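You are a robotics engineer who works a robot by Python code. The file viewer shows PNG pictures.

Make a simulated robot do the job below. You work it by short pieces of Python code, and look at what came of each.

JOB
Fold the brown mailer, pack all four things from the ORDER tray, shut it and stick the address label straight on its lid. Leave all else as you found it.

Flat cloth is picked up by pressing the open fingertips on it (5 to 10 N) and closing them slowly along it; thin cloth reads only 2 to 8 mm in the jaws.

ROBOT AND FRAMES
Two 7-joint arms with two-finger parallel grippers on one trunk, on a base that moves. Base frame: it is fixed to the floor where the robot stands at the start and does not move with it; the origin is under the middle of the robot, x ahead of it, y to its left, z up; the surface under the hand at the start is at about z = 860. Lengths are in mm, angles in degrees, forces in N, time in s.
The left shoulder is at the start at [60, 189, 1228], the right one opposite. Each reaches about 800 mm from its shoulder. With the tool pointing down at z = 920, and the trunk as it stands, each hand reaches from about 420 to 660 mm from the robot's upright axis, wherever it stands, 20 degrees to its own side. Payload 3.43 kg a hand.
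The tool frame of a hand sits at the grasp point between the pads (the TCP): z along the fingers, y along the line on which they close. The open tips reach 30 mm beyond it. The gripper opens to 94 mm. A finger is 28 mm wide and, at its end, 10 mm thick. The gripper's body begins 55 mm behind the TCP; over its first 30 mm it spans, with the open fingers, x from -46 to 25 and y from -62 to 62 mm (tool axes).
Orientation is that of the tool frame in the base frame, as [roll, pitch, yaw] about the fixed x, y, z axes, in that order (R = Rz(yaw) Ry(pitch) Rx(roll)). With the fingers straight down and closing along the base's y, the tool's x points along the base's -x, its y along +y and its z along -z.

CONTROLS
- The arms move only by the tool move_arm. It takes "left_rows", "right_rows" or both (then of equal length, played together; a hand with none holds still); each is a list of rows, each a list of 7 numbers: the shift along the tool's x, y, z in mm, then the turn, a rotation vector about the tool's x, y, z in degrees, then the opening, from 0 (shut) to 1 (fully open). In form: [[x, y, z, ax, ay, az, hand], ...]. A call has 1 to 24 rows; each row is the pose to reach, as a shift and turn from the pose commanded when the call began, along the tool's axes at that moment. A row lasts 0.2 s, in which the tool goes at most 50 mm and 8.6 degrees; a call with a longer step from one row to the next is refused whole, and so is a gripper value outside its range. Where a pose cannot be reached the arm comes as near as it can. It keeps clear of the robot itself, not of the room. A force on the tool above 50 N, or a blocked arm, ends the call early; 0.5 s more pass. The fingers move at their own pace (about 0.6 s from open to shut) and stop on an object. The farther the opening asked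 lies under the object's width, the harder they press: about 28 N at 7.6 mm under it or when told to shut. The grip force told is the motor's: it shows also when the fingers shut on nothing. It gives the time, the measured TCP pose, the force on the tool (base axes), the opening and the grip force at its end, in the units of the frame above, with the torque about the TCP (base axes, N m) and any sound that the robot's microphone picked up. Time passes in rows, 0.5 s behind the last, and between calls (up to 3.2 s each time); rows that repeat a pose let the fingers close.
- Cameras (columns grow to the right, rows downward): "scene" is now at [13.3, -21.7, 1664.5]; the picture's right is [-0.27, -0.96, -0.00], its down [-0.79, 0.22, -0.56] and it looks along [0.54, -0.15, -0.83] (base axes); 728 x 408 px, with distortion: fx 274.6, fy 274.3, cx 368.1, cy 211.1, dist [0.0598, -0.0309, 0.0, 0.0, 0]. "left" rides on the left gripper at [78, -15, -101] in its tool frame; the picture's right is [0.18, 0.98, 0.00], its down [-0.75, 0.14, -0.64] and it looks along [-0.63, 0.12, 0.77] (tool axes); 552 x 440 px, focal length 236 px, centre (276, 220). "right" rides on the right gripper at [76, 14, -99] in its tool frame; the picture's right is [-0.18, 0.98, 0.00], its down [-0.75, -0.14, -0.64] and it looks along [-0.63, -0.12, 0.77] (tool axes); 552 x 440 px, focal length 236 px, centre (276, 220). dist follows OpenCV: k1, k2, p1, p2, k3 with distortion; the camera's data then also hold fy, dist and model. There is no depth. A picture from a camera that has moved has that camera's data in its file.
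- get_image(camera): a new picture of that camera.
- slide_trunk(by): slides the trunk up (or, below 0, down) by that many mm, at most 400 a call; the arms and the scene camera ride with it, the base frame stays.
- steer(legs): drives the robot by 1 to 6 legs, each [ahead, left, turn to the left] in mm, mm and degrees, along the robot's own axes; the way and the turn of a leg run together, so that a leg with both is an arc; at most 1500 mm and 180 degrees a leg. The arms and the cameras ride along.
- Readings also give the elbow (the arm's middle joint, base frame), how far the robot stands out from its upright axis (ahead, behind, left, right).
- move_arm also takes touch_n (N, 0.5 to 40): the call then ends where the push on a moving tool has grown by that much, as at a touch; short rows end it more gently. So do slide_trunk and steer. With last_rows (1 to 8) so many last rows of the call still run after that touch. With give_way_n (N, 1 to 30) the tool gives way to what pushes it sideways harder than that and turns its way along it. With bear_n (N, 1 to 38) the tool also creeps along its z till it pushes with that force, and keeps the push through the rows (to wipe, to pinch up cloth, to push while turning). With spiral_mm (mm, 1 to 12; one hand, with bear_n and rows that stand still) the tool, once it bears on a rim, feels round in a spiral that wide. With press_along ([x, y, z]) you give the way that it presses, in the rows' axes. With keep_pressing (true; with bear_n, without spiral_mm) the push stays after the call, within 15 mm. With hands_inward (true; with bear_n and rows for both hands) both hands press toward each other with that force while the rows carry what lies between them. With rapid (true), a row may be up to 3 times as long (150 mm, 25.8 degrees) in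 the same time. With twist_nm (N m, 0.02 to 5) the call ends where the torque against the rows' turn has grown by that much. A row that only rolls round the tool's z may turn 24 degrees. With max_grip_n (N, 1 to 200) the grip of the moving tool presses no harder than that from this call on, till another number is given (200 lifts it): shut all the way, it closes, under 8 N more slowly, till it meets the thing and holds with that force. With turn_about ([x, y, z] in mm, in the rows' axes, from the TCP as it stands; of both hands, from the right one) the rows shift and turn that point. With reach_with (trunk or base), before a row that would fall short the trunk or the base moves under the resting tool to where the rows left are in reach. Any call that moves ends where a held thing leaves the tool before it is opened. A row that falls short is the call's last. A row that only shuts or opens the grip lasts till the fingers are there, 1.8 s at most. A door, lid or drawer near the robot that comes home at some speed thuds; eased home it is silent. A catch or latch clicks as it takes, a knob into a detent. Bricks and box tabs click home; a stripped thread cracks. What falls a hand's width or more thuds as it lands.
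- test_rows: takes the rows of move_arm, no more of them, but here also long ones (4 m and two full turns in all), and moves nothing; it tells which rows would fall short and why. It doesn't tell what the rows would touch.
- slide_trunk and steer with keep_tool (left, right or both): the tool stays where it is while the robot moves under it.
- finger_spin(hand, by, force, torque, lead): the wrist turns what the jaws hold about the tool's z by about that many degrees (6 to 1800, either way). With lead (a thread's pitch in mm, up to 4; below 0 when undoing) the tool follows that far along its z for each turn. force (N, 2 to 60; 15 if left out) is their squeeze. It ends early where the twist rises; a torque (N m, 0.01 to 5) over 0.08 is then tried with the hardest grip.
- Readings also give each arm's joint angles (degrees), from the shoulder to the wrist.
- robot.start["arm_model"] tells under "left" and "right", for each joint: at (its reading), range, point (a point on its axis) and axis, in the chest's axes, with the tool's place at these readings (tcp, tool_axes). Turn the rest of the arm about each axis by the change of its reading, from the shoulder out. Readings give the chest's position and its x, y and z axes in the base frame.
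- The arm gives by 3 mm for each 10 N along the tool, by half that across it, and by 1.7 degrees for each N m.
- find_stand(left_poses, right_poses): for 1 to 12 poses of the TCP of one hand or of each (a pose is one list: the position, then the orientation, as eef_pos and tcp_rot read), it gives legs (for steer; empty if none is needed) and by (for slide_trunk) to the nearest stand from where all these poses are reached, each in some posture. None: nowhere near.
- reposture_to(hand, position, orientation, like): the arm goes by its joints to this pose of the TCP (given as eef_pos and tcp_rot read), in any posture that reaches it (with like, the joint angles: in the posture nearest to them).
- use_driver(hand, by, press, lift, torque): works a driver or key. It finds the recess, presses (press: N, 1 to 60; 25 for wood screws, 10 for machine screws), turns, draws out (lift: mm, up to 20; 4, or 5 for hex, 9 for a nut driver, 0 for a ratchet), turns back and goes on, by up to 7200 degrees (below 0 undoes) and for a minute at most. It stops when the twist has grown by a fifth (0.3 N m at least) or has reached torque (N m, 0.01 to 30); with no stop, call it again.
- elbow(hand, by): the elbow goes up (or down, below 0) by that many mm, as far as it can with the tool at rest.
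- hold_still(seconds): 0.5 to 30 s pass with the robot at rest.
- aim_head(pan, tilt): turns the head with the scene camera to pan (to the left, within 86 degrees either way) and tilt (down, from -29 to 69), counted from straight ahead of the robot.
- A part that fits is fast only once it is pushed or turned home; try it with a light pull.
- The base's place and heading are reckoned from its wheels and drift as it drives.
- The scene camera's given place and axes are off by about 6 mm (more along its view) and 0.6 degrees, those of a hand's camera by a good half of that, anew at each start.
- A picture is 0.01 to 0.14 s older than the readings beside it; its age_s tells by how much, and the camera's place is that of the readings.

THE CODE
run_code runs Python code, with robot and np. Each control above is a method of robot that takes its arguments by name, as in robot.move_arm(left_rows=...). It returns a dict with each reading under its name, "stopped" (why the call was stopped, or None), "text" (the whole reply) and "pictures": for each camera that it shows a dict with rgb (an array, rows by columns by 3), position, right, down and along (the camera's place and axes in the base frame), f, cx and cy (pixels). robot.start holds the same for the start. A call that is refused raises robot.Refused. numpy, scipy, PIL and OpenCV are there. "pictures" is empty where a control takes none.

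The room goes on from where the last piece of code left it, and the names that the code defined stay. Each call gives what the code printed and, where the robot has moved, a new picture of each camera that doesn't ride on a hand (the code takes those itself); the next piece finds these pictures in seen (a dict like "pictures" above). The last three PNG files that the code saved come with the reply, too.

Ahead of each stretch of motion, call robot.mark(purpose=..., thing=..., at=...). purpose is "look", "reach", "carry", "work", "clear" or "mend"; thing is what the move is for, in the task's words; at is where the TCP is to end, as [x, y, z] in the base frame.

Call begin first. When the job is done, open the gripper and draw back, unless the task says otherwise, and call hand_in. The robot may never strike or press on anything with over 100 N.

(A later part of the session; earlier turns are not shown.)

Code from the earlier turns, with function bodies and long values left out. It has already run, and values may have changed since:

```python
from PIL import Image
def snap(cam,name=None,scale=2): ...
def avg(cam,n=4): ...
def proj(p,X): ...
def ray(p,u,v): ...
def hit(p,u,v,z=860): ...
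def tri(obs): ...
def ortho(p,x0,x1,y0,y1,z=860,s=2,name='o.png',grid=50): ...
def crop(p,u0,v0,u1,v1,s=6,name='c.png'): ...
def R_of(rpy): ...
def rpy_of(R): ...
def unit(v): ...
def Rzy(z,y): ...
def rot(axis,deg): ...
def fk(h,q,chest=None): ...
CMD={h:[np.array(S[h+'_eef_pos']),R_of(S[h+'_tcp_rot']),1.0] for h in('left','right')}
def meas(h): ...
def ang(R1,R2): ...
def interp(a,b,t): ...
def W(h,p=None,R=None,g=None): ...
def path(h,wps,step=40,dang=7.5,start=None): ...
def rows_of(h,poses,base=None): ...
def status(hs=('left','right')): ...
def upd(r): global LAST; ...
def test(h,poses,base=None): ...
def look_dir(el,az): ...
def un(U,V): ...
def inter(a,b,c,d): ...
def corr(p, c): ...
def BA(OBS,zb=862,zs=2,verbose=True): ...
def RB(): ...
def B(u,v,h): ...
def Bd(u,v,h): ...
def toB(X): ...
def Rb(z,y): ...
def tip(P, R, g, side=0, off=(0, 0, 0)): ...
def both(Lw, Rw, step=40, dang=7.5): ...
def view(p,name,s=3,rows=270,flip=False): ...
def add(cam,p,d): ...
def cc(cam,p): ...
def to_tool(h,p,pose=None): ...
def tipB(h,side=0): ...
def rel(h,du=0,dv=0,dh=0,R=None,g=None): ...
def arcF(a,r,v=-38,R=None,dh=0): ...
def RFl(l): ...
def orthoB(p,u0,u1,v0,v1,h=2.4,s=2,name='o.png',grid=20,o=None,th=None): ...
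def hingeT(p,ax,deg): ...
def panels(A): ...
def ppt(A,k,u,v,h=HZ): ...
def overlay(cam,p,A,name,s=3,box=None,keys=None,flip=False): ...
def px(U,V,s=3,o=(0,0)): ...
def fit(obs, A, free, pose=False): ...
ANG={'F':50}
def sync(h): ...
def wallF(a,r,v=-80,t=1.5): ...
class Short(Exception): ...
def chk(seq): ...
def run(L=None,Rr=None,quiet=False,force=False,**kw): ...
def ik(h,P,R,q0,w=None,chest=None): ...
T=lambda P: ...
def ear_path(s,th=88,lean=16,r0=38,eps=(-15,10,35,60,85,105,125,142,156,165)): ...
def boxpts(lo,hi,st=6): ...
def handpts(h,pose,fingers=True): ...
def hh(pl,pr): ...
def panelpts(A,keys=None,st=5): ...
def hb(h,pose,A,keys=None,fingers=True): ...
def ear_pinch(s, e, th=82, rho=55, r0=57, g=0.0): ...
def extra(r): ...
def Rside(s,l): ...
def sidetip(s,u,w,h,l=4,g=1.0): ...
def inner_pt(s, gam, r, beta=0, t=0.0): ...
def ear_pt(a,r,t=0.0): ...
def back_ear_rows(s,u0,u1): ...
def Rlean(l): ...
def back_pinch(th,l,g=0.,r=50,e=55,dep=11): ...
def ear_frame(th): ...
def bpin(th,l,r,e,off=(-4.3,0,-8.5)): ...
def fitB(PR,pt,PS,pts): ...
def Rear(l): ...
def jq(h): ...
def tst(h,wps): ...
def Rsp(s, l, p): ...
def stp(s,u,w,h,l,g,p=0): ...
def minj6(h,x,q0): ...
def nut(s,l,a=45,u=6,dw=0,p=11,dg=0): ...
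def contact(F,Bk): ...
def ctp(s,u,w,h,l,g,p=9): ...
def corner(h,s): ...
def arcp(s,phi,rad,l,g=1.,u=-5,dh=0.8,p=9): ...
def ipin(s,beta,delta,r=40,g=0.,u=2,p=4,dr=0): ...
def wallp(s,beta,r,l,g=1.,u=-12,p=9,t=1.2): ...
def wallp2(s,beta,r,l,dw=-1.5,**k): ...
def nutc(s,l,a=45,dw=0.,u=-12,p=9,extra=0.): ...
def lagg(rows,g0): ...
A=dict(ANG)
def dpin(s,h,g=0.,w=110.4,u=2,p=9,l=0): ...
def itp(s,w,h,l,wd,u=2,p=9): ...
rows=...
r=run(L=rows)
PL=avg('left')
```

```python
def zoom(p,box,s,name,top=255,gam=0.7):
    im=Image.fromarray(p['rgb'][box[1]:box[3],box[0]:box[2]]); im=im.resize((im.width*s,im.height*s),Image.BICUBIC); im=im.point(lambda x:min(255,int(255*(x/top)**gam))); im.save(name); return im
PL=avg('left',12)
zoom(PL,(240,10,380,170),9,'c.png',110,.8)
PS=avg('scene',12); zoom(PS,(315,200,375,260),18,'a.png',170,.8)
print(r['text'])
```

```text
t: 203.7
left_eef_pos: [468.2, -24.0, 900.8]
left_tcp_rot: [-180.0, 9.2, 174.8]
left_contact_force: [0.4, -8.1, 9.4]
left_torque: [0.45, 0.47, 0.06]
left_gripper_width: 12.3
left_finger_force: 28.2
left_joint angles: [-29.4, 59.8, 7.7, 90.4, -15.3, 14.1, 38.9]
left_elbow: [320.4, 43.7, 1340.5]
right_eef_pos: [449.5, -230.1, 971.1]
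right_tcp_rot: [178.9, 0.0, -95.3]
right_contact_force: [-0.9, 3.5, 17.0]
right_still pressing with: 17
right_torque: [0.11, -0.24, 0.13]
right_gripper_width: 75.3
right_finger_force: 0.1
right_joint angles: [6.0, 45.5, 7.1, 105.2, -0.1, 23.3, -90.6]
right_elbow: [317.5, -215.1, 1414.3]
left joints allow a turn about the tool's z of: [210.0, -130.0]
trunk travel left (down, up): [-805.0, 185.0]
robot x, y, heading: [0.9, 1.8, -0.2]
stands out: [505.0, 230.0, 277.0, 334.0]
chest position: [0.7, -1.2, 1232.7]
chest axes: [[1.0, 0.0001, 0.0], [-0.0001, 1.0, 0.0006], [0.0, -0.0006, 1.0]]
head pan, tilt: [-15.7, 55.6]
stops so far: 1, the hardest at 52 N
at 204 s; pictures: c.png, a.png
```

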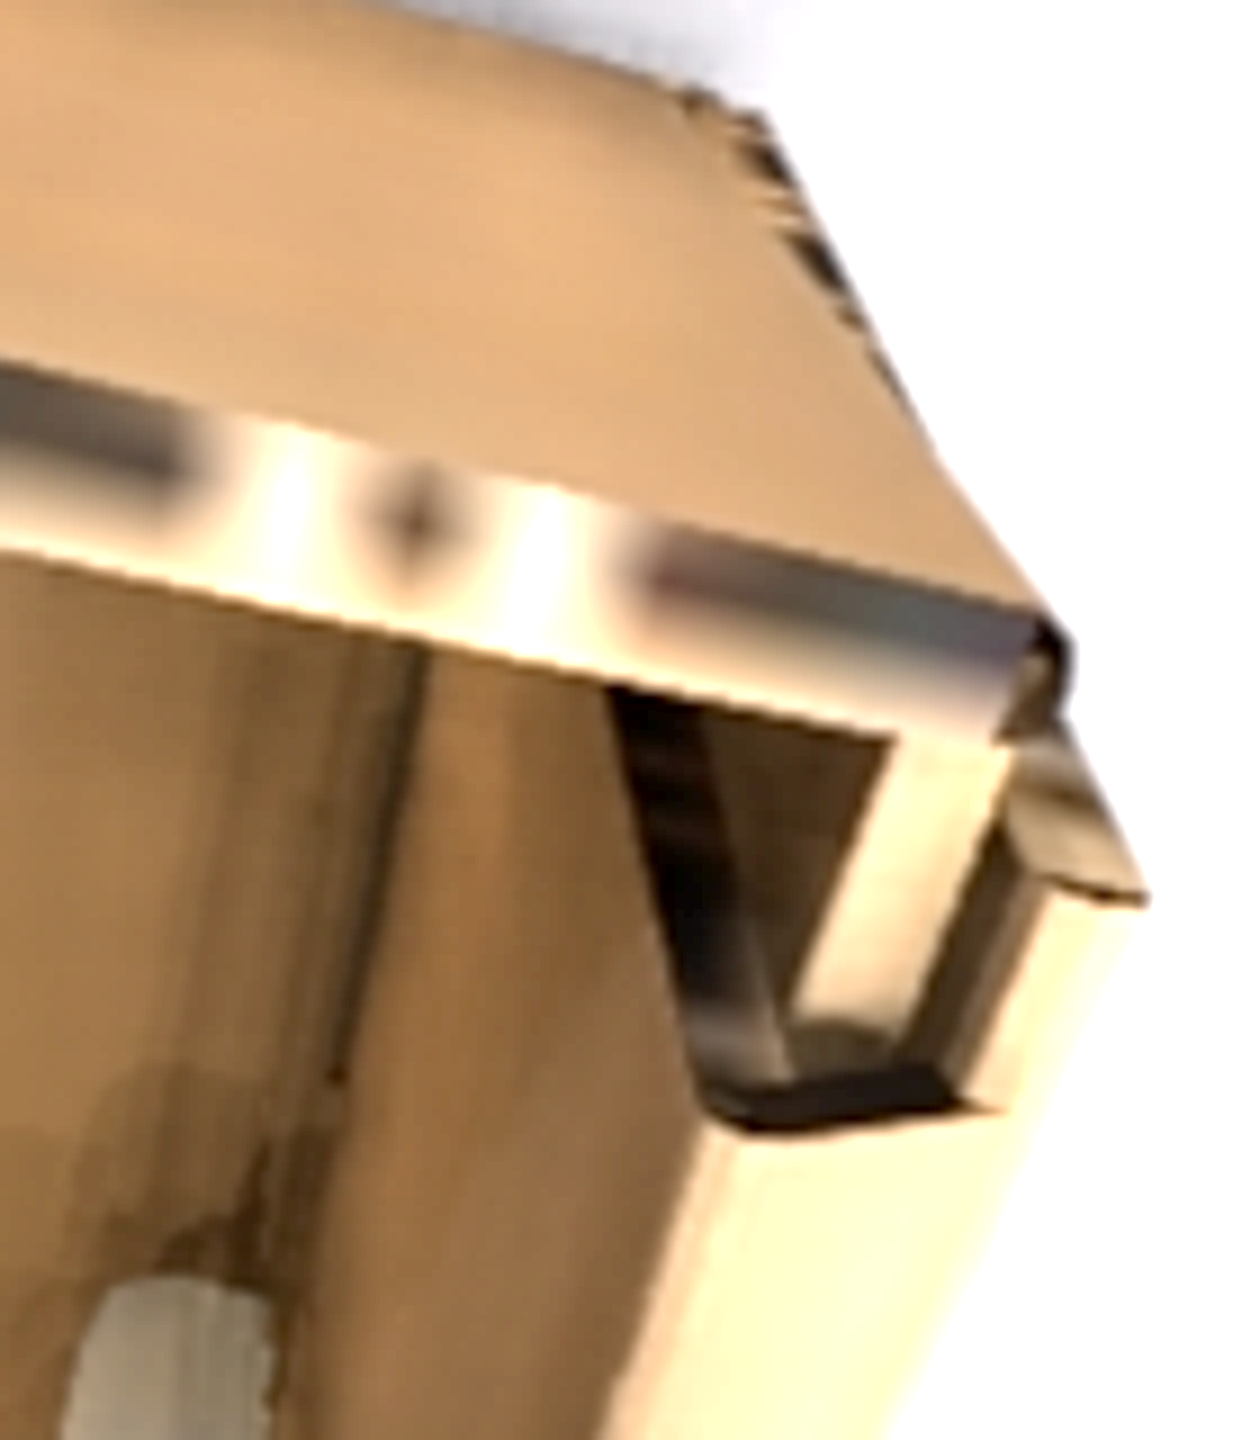

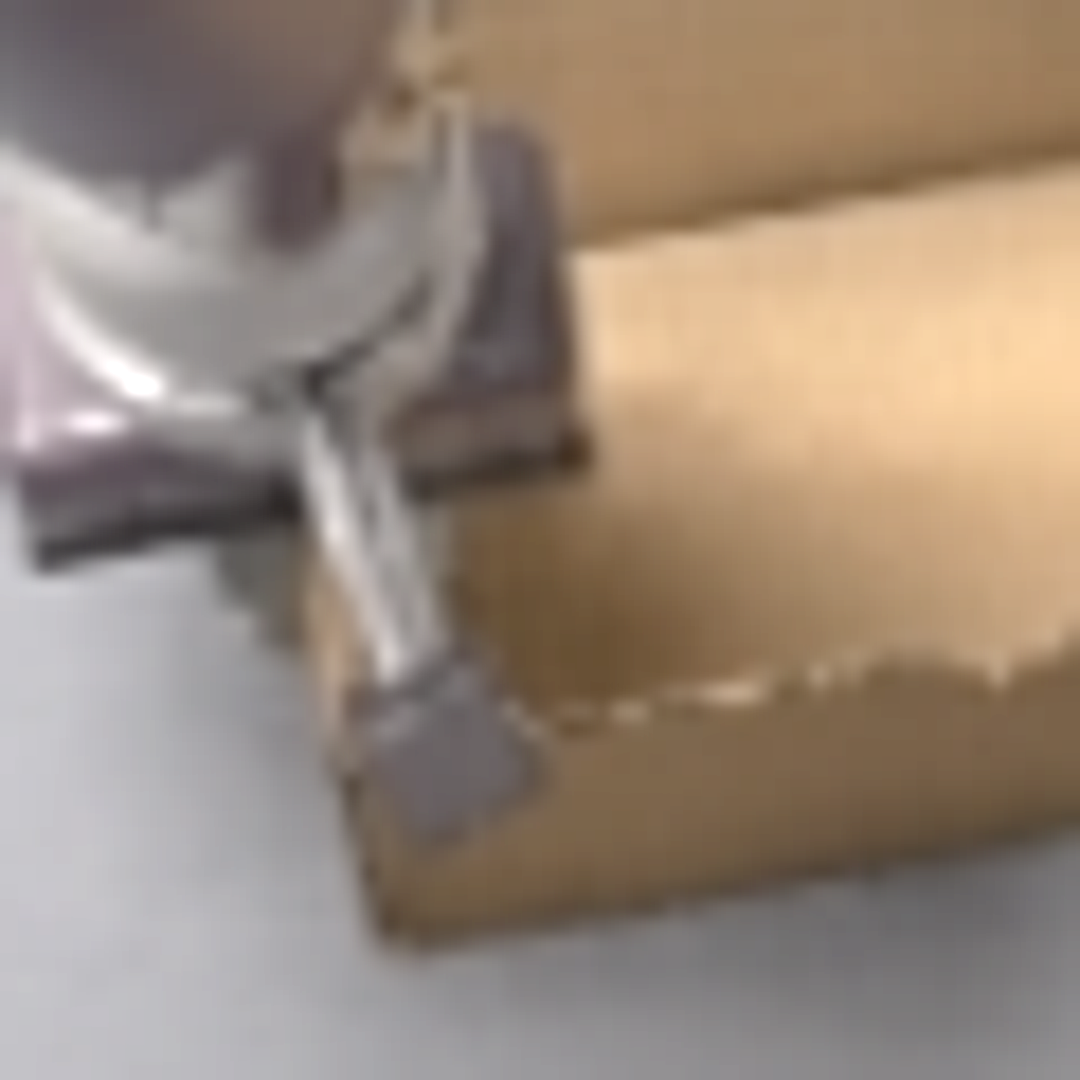

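```python
q=cc('left',PL); o=(240,10)
for n,uv,h in(('front wall foot corner',(690,92),1),('outer wall foot corner',(765,115),1),('tab edge a',(432,650),2.4),('tab edge b',(345,1078),2.4),('foot c',(325,1230),4),('front wall top left',(1045,625),83.6),('outer top corner',(1148,900),85),('outer top inner',(1035,880),85),('strip outer',(990,1110),85.5),('strip inner top',(740,1135),88.5),('inner face top',(700,1100),87.5),('ear top in',(895,740),82.5),('ear top out',(1000,760),82.5)):
    print(n,toB(hit(q,*px(*uv,s=9,o=o),860+h)).round(1))
print(toB(q['position']))
PR=avg('right'); overlay('right',PR,A,'b.png',s=3,box=(0,0,552,330))
```

```text
front wall foot corner [-71.4 112.3   1. ]
outer wall foot corner [-71.3 115.9   1. ]
tab edge a [-47.2 105.8   2.4]
tab edge b [-22.9 105.9   2.4]
foot c [-13.4 106.4   4. ]
front wall top left [-75.7 110.5  83.6]
outer top corner [-72. 114.  85.]
outer top inner [-72.  111.8  85. ]
strip outer [-67.7 112.6  85.5]
strip inner top [-67.7 107.1  88.5]
inner face top [-67.7 106.4  87.5]
ear top in [-73.  109.   82.5]
ear top out [-73.  111.1  82.5]
[-86.76533431  96.70260007 126.24901809]
at 204 s; pictures: b.png
```

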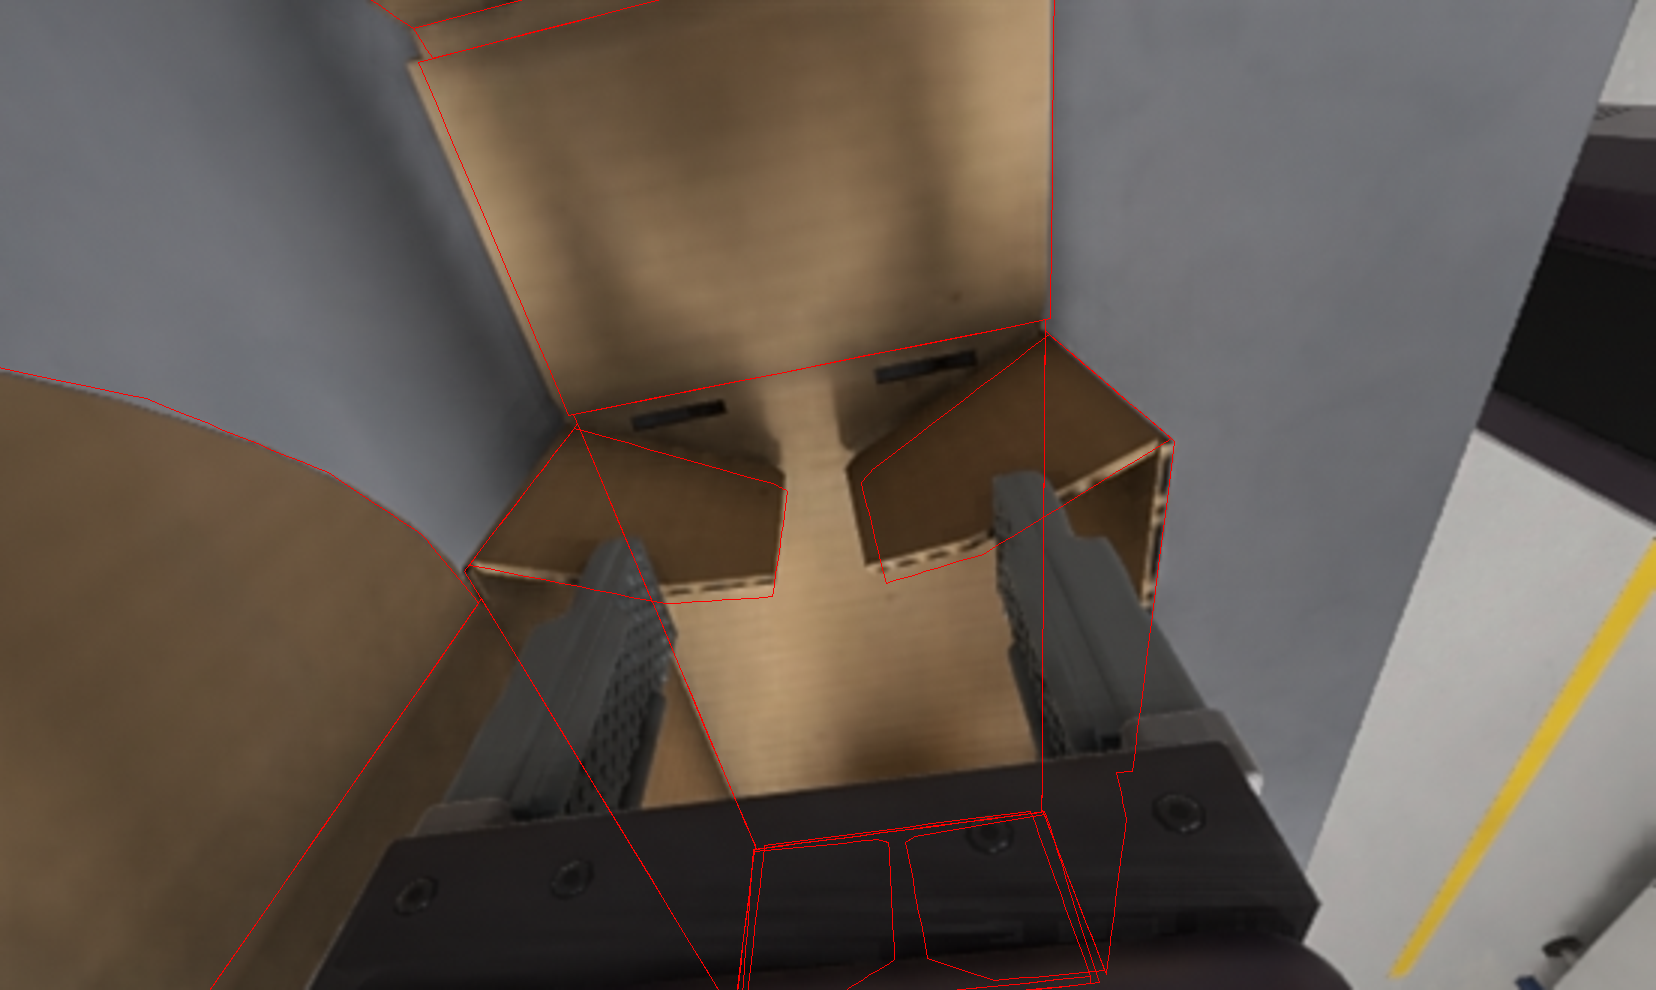

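```python
rows=[dpin(1,8,0,w=113.5,l=1),dpin(1,8,0,w=113.3,l=2),dpin(1,7,0,w=113.5,l=3),dpin(1,5,0,w=113.5,l=3),dpin(1,4,0,w=113.5,l=3)]
r=run(L=rows); print(tipB('left',1),tipB('left',-1)); status(['right'])
print([l for l in r['text'].split('\n') if 'sound' in l or 'click' in l])
PL=avg('left',10); zoom(PL,(240,10,380,170),9,'c.png',110,.8)
```

```text
left off by [ 3.  -5.5  8.1] mm, 1.4 deg
 left: p[469.9, -27.0, 901.7] r[-178.4, 9.1, 174.7] F[-0.5, -12.3, 14.7] T[1.42, 0.48, 0.36] w13.4 g27.7 q[-28, 60, 7, 91, -10, 13, 32]
[  5.09805454 115.49743455  11.90441471] [  5.03418993 102.10268055  12.27385555]
 right: p[448.2, -231.5, 970.5] r[178.9, 0.1, -95.3] F[0.4, 4.0, 17.0] T[0.1, -0.16, 0.09] w74.6 g0.1 q[6, 46, 7, 105, 0, 23, -91]
[]
at 205 s; pictures: scene, c.png
```

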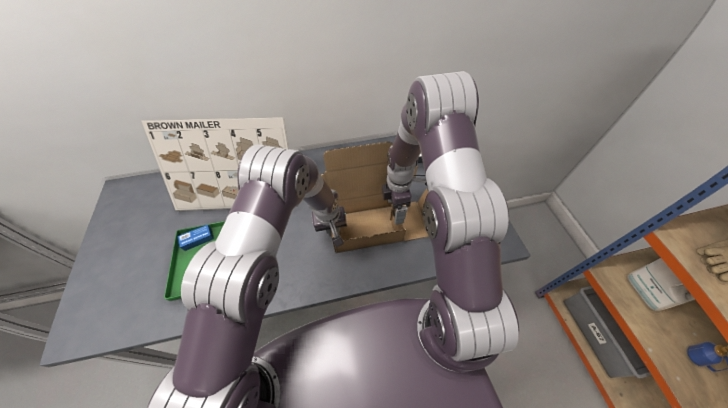

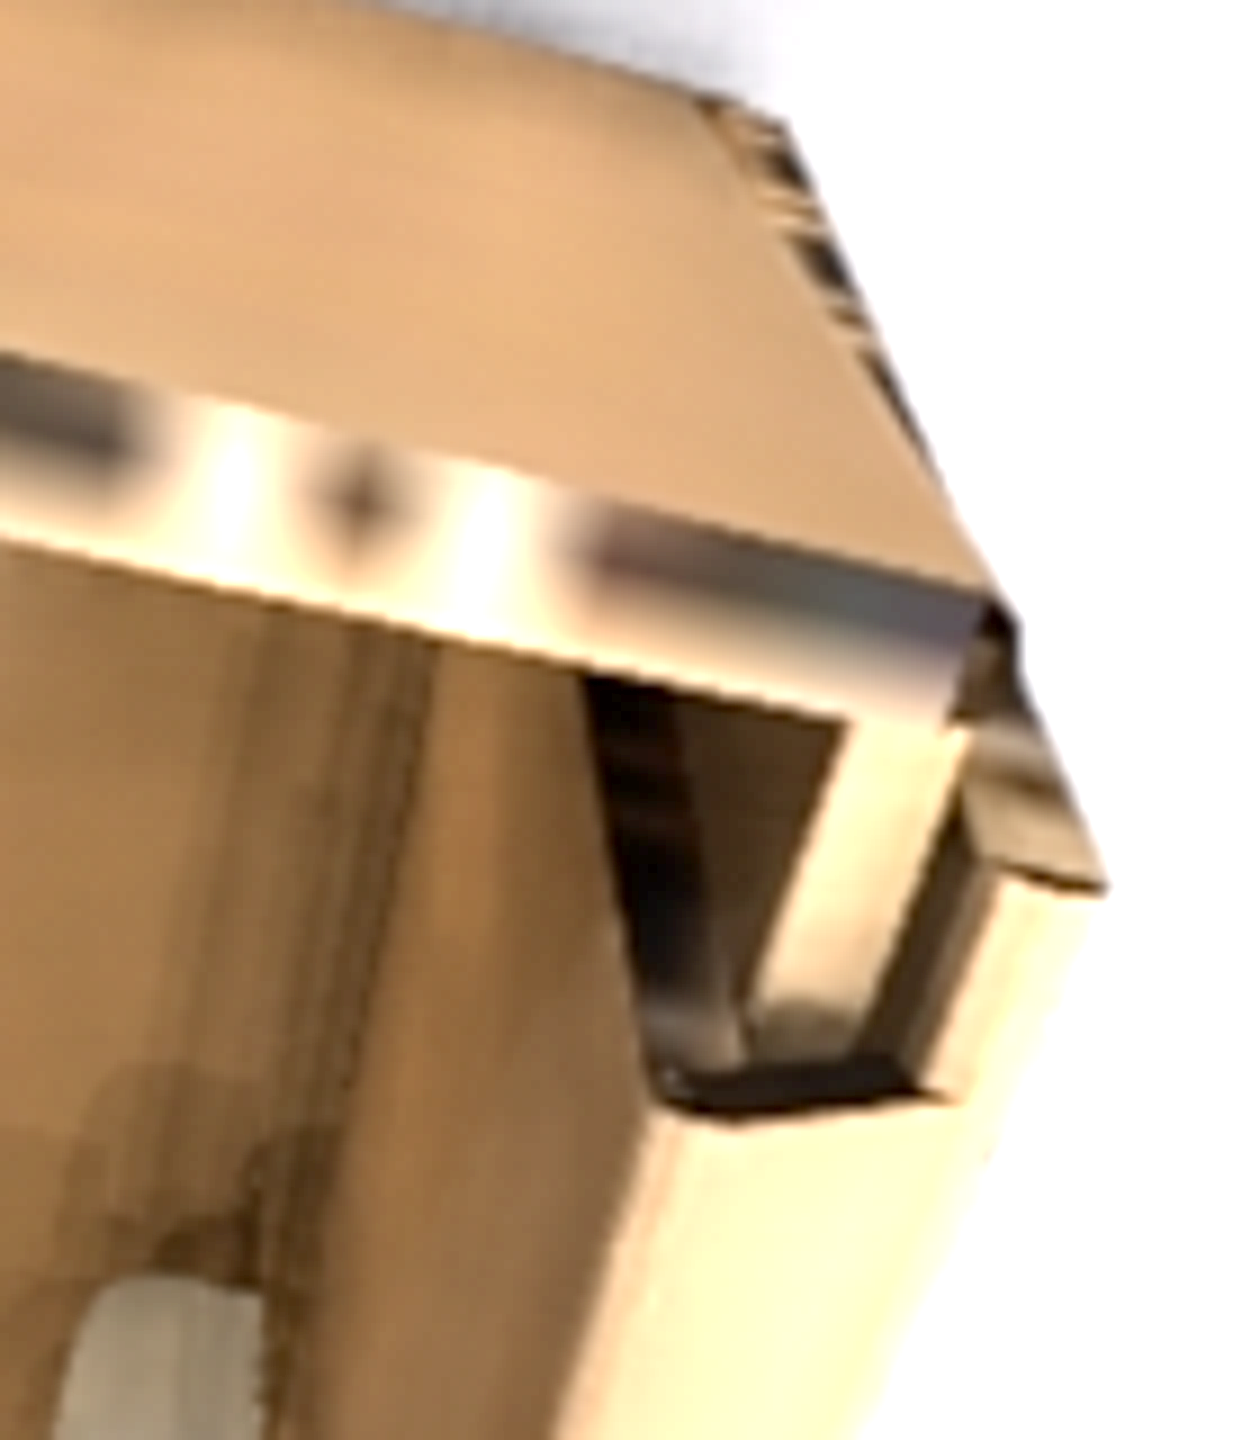

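```python
rows=[dpin(1,6,0,w=111.5,l=0),dpin(1,6,0,w=113.2,l=-2),dpin(1,6,0,w=115,l=-4),dpin(1,5.5,0,w=116.3,l=-5.5),dpin(1,5.5,0,w=117.5,l=-7),dpin(1,5.5,0,w=117.5,l=-7)]
r=run(L=rows); print(tipB('left',1),tipB('left',-1)); status(['right'])
print([l for l in r['text'].split('\n') if 'sound' in l or 'click' in l])
PL=avg('left',10); zoom(PL,(240,10,400,170),8,'c.png',110,.8)
```

```text
left off by [-0.8 -3.   6. ] mm, 3.5 deg
 left: p[466.2, -25.4, 900.9] r[176.4, 9.4, 174.4] F[0.0, 2.2, 9.0] T[-1.38, -0.37, 0.12] w15.0 g27.9 q[-31, 60, 8, 88, -25, 18, 49]
[  1.3574435  120.23398015  11.82584374] [  1.42764509 105.26295349  10.89663306]
 right: p[449.8, -229.8, 970.1] r[179.0, -0.2, -95.4] F[-1.5, 1.3, 16.3] T[-0.03, -0.14, 0.06] w75.9 g0.1 q[6, 46, 7, 105, 0, 23, -90]
[]
at 206 s; pictures: scene, c.png
```

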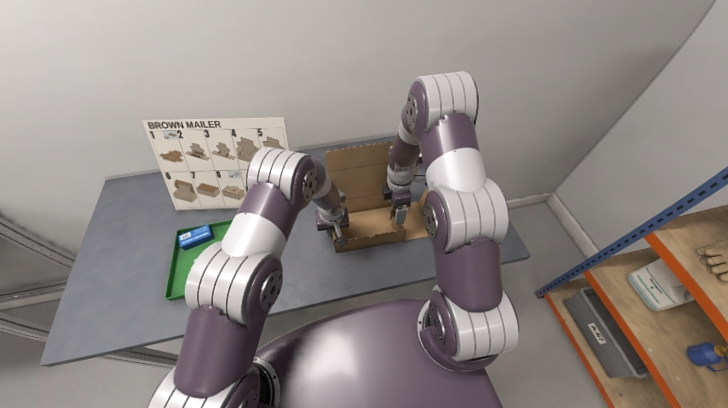

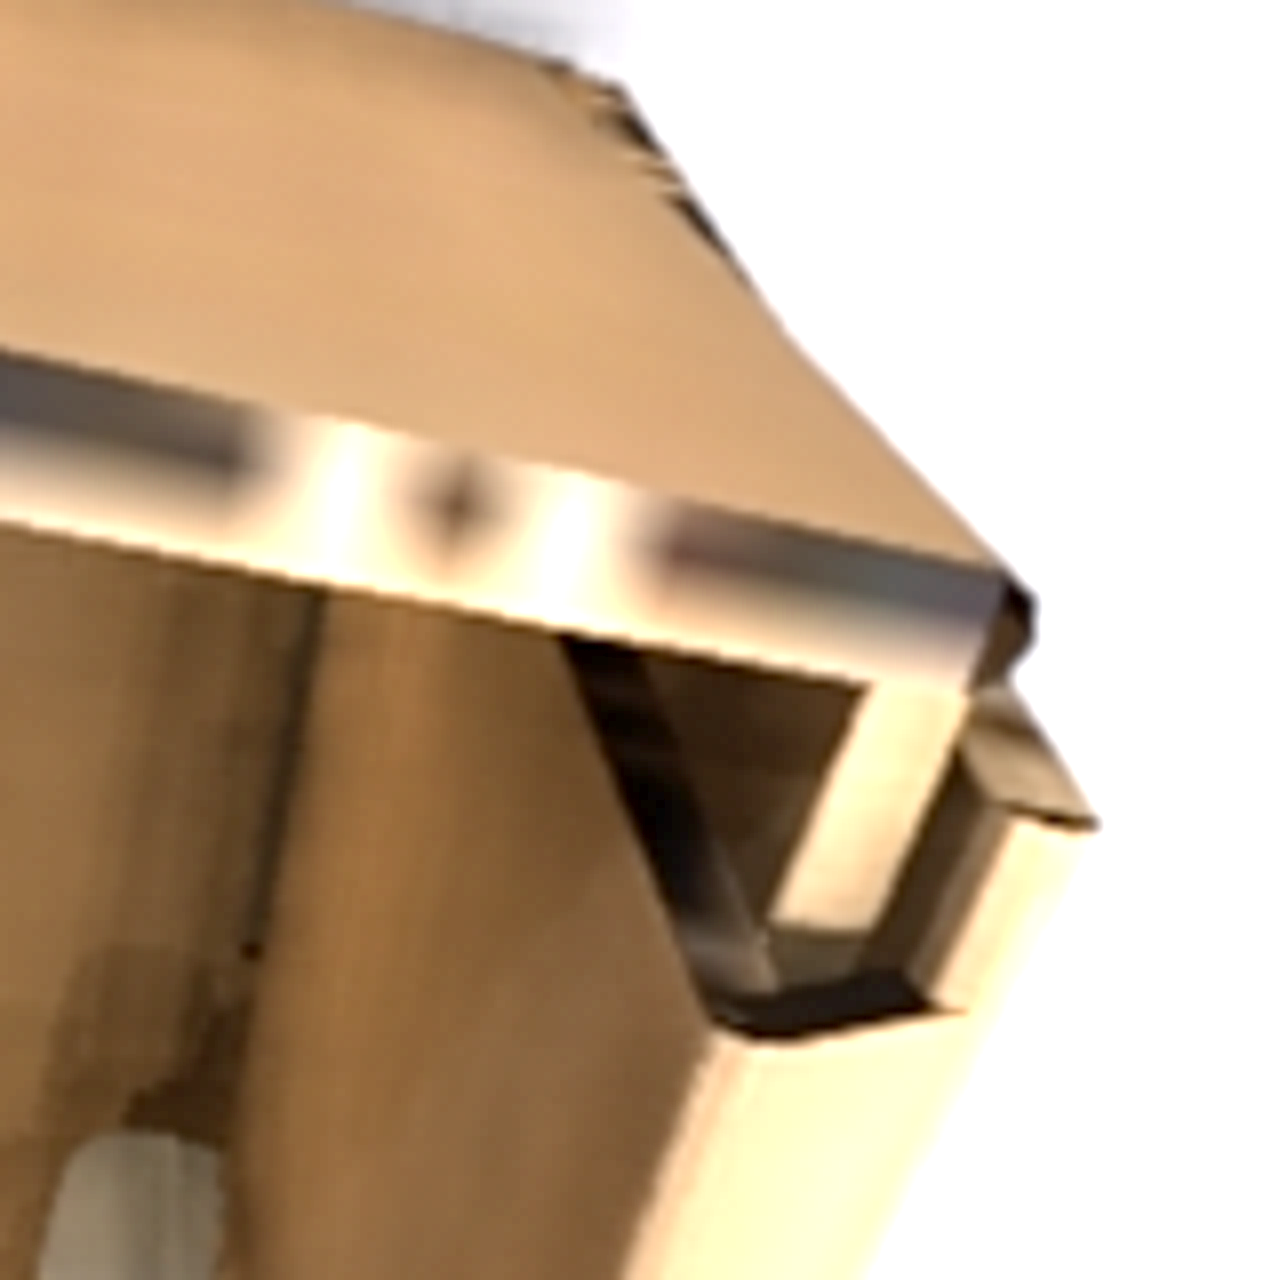

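```python
q=cc('left',PL); o=(240,10)
for n,uv,h in(('front wall foot corner',(550,68),1),('outer wall foot corner',(622,88),1),('tab edge a',(330,592),2.4),('tab edge b',(262,950),2.4),('dark in b',(243,945),2.4),('foot c',(240,1100),4),('front wall top left',(1010,575),83.6),('outer top corner',(1100,825),85),('outer top inner',(1000,805),85),('strip outer',(962,1012),85.5),('strip inner top',(755,1042),88.5),('inner face top',(705,1015),87.5),('ear top in',(868,685),82.5),('ear top out',(968,700),82.5)):
    print(n,toB(hit(q,*px(*uv,s=8,o=o),860+h)).round(1))
zoom(PL,(255,70,300,150),16,'c.png',70,.9)
```

```text
front wall foot corner [-71.3 113.3   1. ]
outer wall foot corner [-71.2 117.2   1. ]
tab edge a [-45.8 107.    2.4]
tab edge b [-22.9 107.    2.4]
dark in b [-23.  105.6   2.4]
foot c [-12.1 107.2   4. ]
front wall top left [-75.8 111.6  83.6]
outer top corner [-71.9 115.3  85. ]
outer top inner [-72.  112.9  85. ]
strip outer [-67.5 114.   85.5]
strip inner top [-67.6 108.3  88.5]
inner face top [-67.5 107.4  87.5]
ear top in [-73.  110.   82.5]
ear top out [-73.1 112.3  82.5]
at 206 s; pictures: c.png
```

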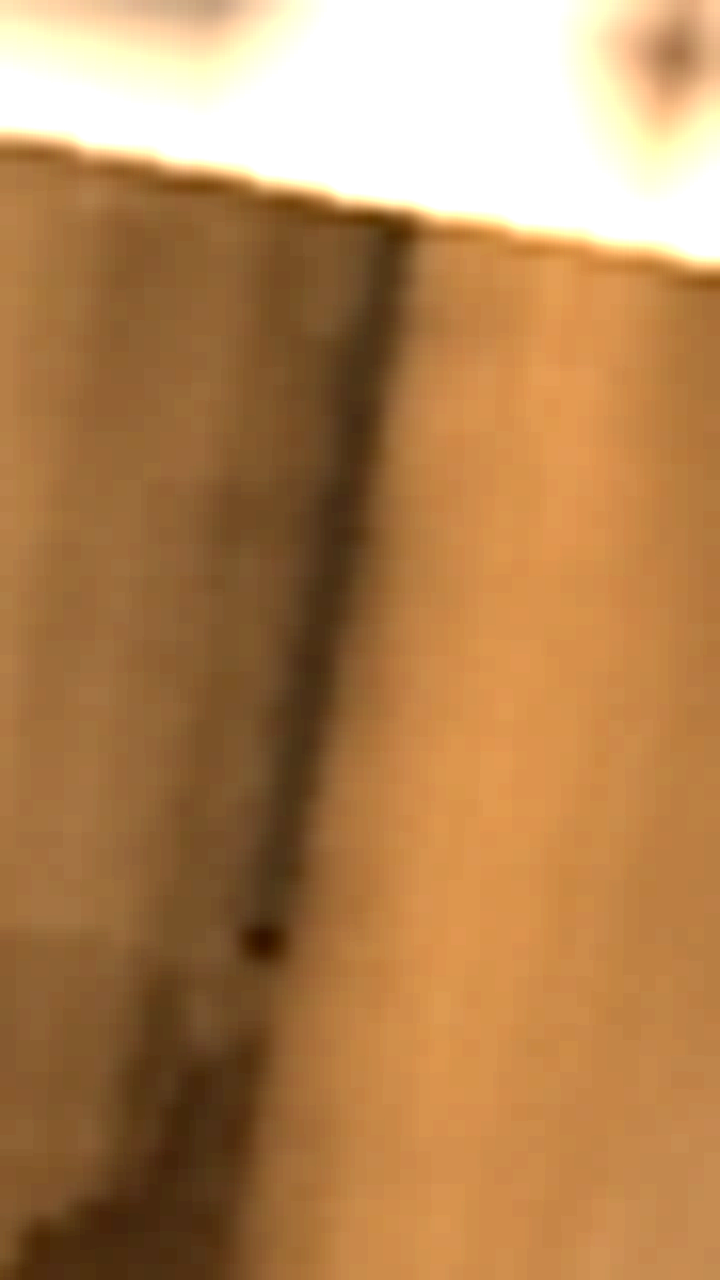

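```python
rows=[dpin(1,8,0,w=116.3,l=-5.5,p=10),dpin(1,9,0,w=115.3,l=-4.5,p=11),dpin(1,9,0,w=115,l=-4,p=12)]
rows+= [rows[-1]]*6
robot.mark(purpose='work',thing='mailer: press the top of the left wall down so that its tabs drop in',at=list(map(float,rows[-1][0])))
r=run(L=rows,max_grip_n=9,bear_n=26); print(tipB('left',1),tipB('left',-1)); status(['right'])
print([l for l in r['text'].split('\n') if 'sound' in l or 'click' in l])
PL=avg('left',10); zoom(PL,(240,10,400,170),8,'c.png',110,.8)
```

```text
left: p[467.5, -25.4, 897.4] r[177.3, 11.1, 174.4] F[8.8, 1.3, 27.9] T[-0.14, 0.97, 0.25] w15.0 g8.4 q[-31, 60, 10, 89, -30, 14, 54]
[  3.53735574 119.88460684   8.34058992] [  3.58969085 104.90073258   7.6472117 ]
 right: p[449.8, -229.8, 970.1] r[179.0, -0.2, -95.4] F[-2.0, 1.0, 16.0] T[-0.05, -0.23, 0.08] w76.0 g0.0 q[6, 46, 7, 105, -1, 23, -90]
[]
at 208 s; pictures: scene, c.png
```

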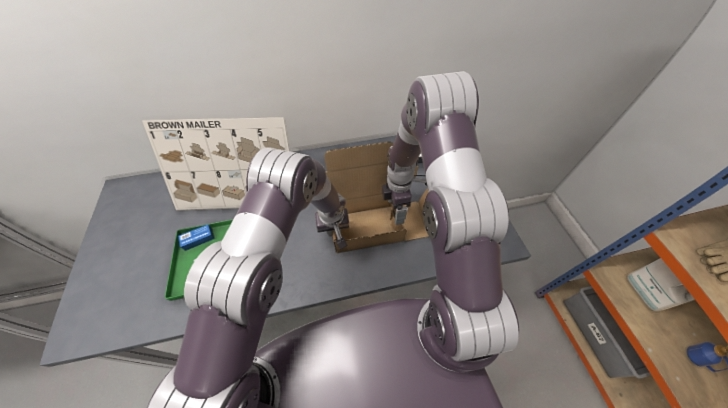

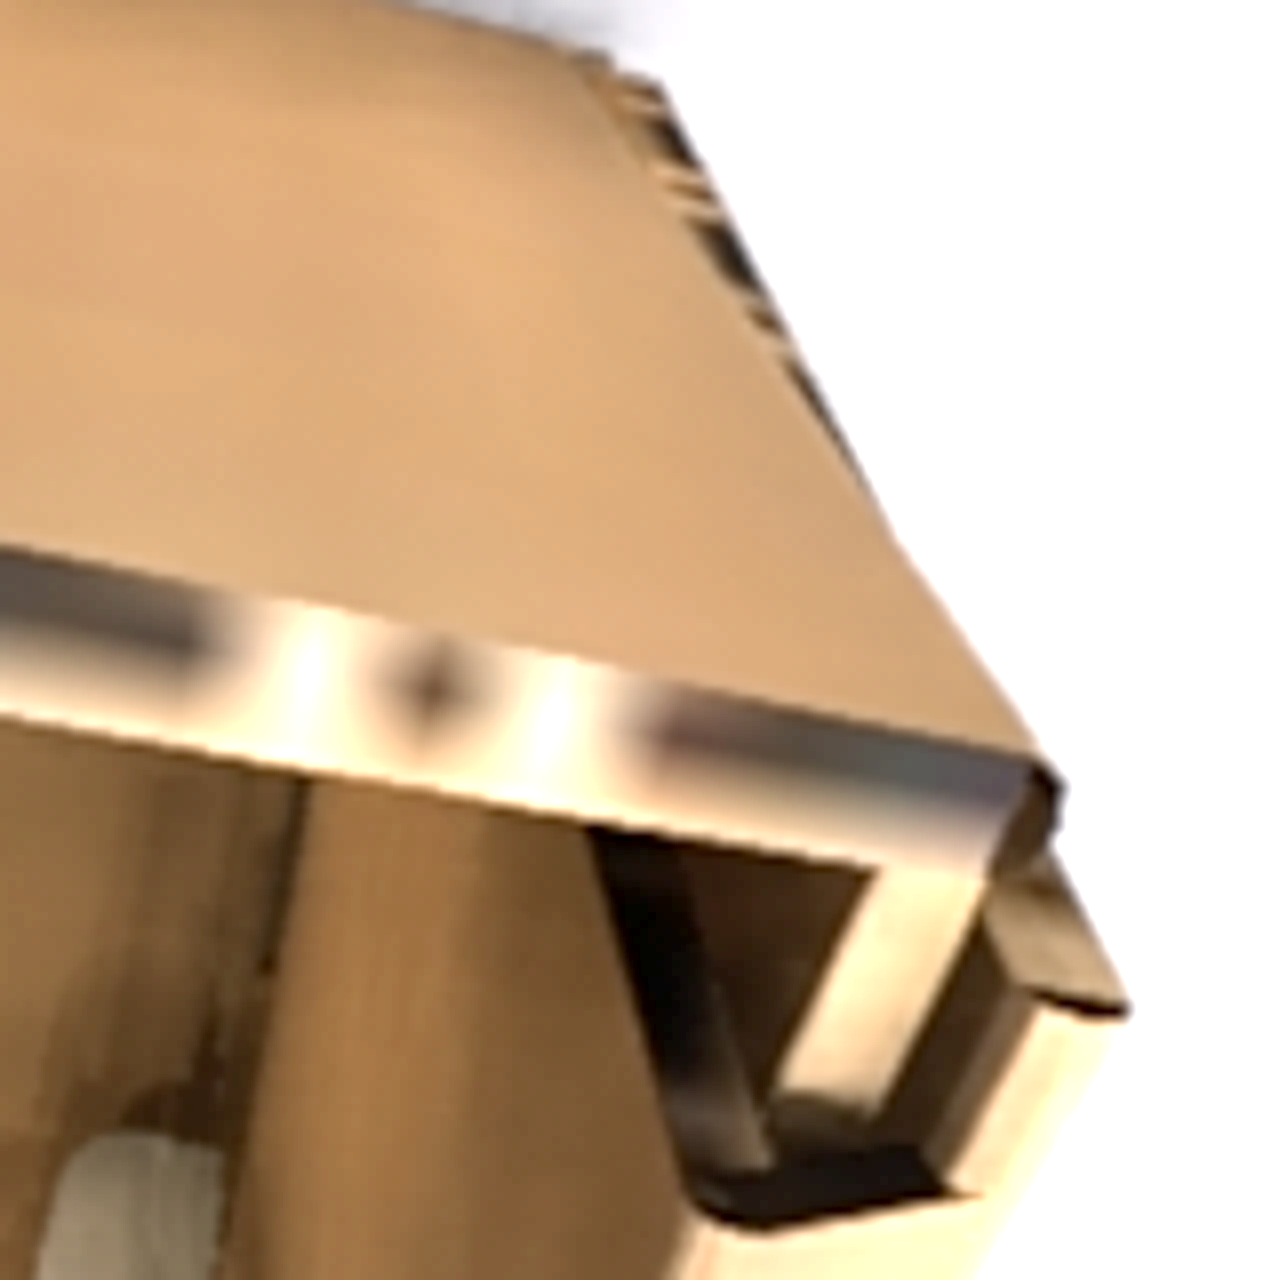

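```python
c=CMD['left']; rows=[[c[0]+Bd(du,0,0),c[1],0.] for du in (1.5,3,4.5,4.5,4.5,4.5,4.5,4.5)]
r=run(L=rows,max_grip_n=7,bear_n=38); print(tipB('left',1),tipB('left',-1)); status(['right'])
print([l for l in r['text'].split('\n') if 'sound' in l or 'click' in l])
PL=avg('left',10); zoom(PL,(240,10,400,190),7,'c.png',110,.8)
```

```text
t 210.1 heard: click, click
 left: p[468.9, -26.1, 894.8] r[177.3, 11.4, 174.3] F[-9.2, -0.9, 36.8] T[-0.46, 1.37, -0.07] w15.1 g7.2 q[-31, 60, 10, 88, -30, 14, 54]
[  5.16328062 119.35518864   5.77314854] [  5.19329116 104.27132613   5.0758744 ]
 right: p[449.3, -229.8, 970.2] r[179.0, -0.3, -95.5] F[3.2, -0.2, 17.1] T[-0.04, -0.08, 0.01] w76.4 g0.0 q[6, 46, 7, 105, -1, 24, -90]
['heard: click, click']
at 210 s; pictures: scene, c.png
```

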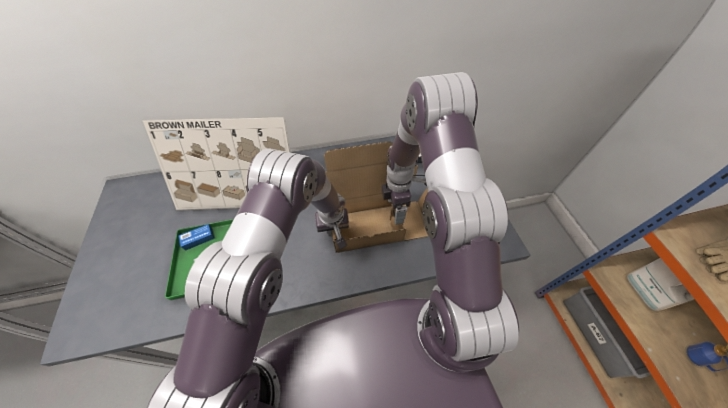

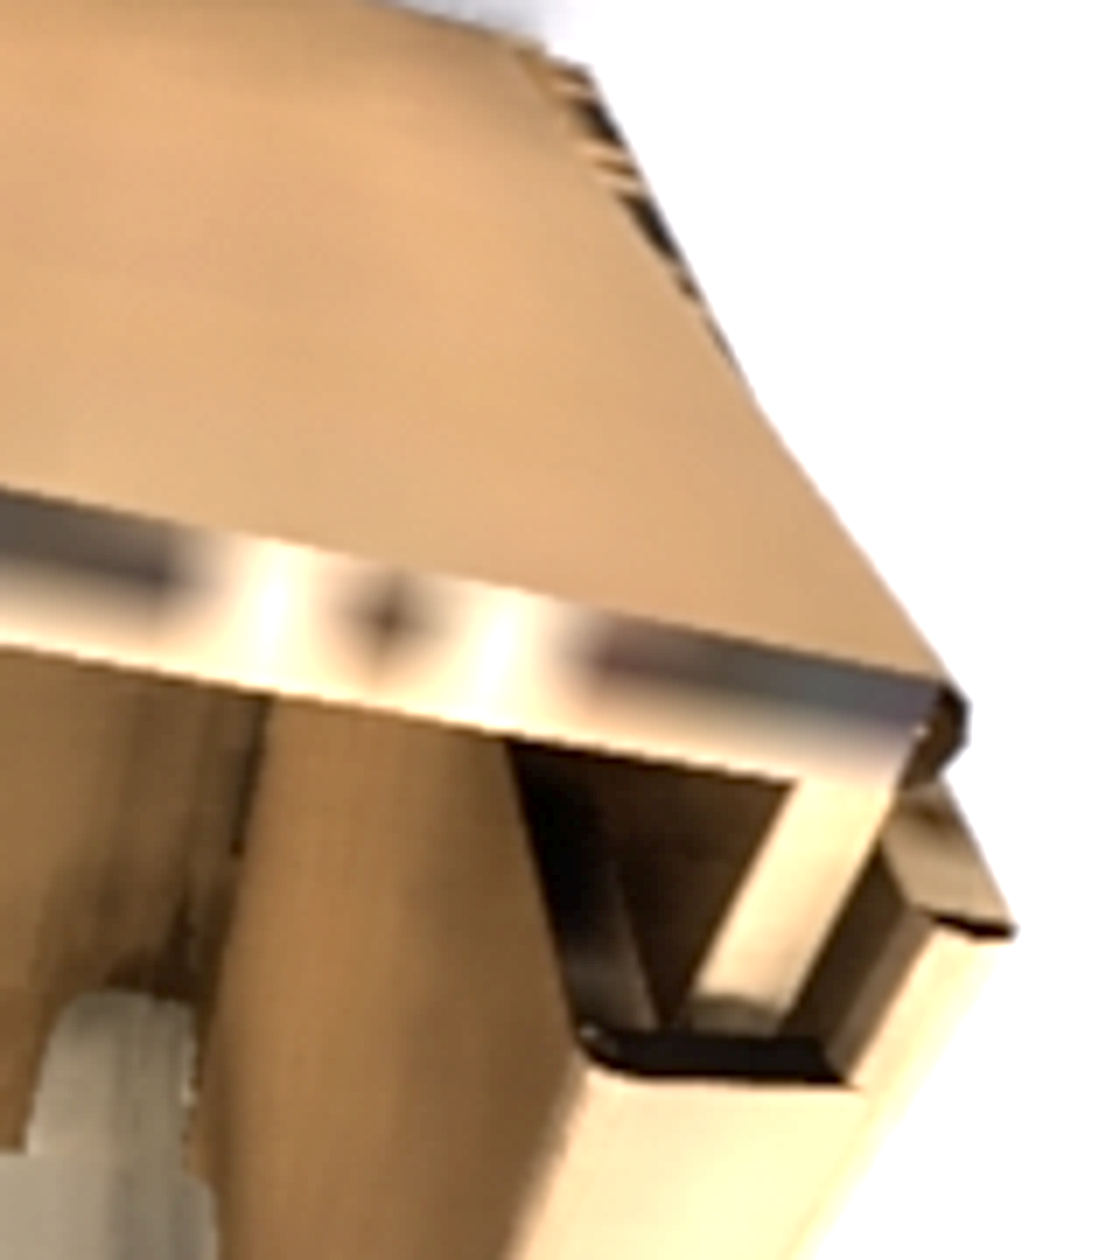

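```python
robot.mark(purpose='work',thing='mailer: hold it by the finished left wall',at=list(map(float,CMD['left'][0])))
r=run(L=[CMD['left']]*4,max_grip_n=200,bear_n=14,keep_pressing=True); print(tipB('left',1),tipB('left',-1))
ANG.update(oL=90,sL=85,iL=95,eFL=90,eBL=90,eFR=116,eBR=115)
PR=avg('right'); overlay('right',PR,ANG,'b.png',s=3,box=(0,0,552,330))
PL=avg('left'); overlay('left',PL,ANG,'c.png',s=3,box=(0,0,552,330))
for p in (9,15,20,25):
  for l in (30,36,42,48):
    o=[]
    for w,h in((210,40),(185,30),(114,72)):
        q,e=minj6('right',stp(-1,0,w,h,l,1,p),[-20,50,40,60,-60,50,55]); o.append(f'{q[5]:.0f}({e:.1f})')
    print(p,l,o,np.round(q))
```

```text
left: p[469.1, -26.4, 894.9] r[178.5, 11.7, 174.7] F[-0.4, -0.9, 13.2] T[-1.02, 0.27, 0.15] w13.7 g27.8 q[-30, 60, 10, 89, -29, 13, 54]
[  5.51954895 117.79404799   5.70896883] [  5.58747838 104.09871801   5.35779584]
9 30 ['39(0.0)', '36(0.0)', '34(0.0)'] [ 21.  57. -12. 121.  68.  34. -78.]
9 36 ['46(0.0)', '43(0.0)', '41(0.0)'] [ 24.  59. -12. 118.  67.  41. -79.]
9 42 ['53(0.0)', '51(0.0)', '47(0.0)'] [ 28.  61. -12. 116.  66.  47. -79.]
9 48 ['61(0.0)', '58(0.0)', '54(0.0)'] [ 30.  64. -12. 113.  65.  54. -79.]
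15 30 ['36(0.0)', '34(0.0)', '33(0.0)'] [ 22.  56. -12. 126.  86.  33. -96.]
15 36 ['43(0.0)', '41(0.0)', '39(0.0)'] [ 25.  58. -12. 124.  82.  39. -93.]
15 42 ['50(0.0)', '48(0.0)', '45(0.0)'] [ 28.  61. -12. 121.  78.  45. -91.]
15 48 ['57(0.0)', '55(0.0)', '52(0.0)'] [ 31.  63. -12. 118.  75.  52. -89.]
20 30 ['36(0.0)', '35(0.0)', '33(0.0)'] [ 22.  27.  40.  99.  90.  33. -98.]
20 36 ['42(0.0)', '41(0.0)', '40(0.0)'] [  26.   39.   23.  108.   90.   40. -101.]
20 42 ['49(0.0)', '47(0.0)', '46(0.0)'] [  29.   60.  -12.  126.   88.   46. -102.]
20 48 ['55(0.0)', '54(0.0)', '51(0.0)'] [ 32.  63. -12. 123.  84.  51. -99.]
25 30 ['38(0.0)', '37(0.0)', '34(0.0)'] [ 23.  10.  70.  82.  90.  34. -95.]
25 36 ['43(0.0)', '43(0.0)', '40(0.0)'] [ 26.  18.  61.  86.  90.  40. -97.]
25 42 ['49(0.0)', '48(0.0)', '47(0.0)'] [  30.   28.   47.   93.   90.   47. -100.]
25 48 ['55(0.0)', '54(0.0)', '52(0.0)'] [  33.   43.   25.  105.   90.   52. -103.]
at 211 s; pictures: scene, b.png, c.png
```

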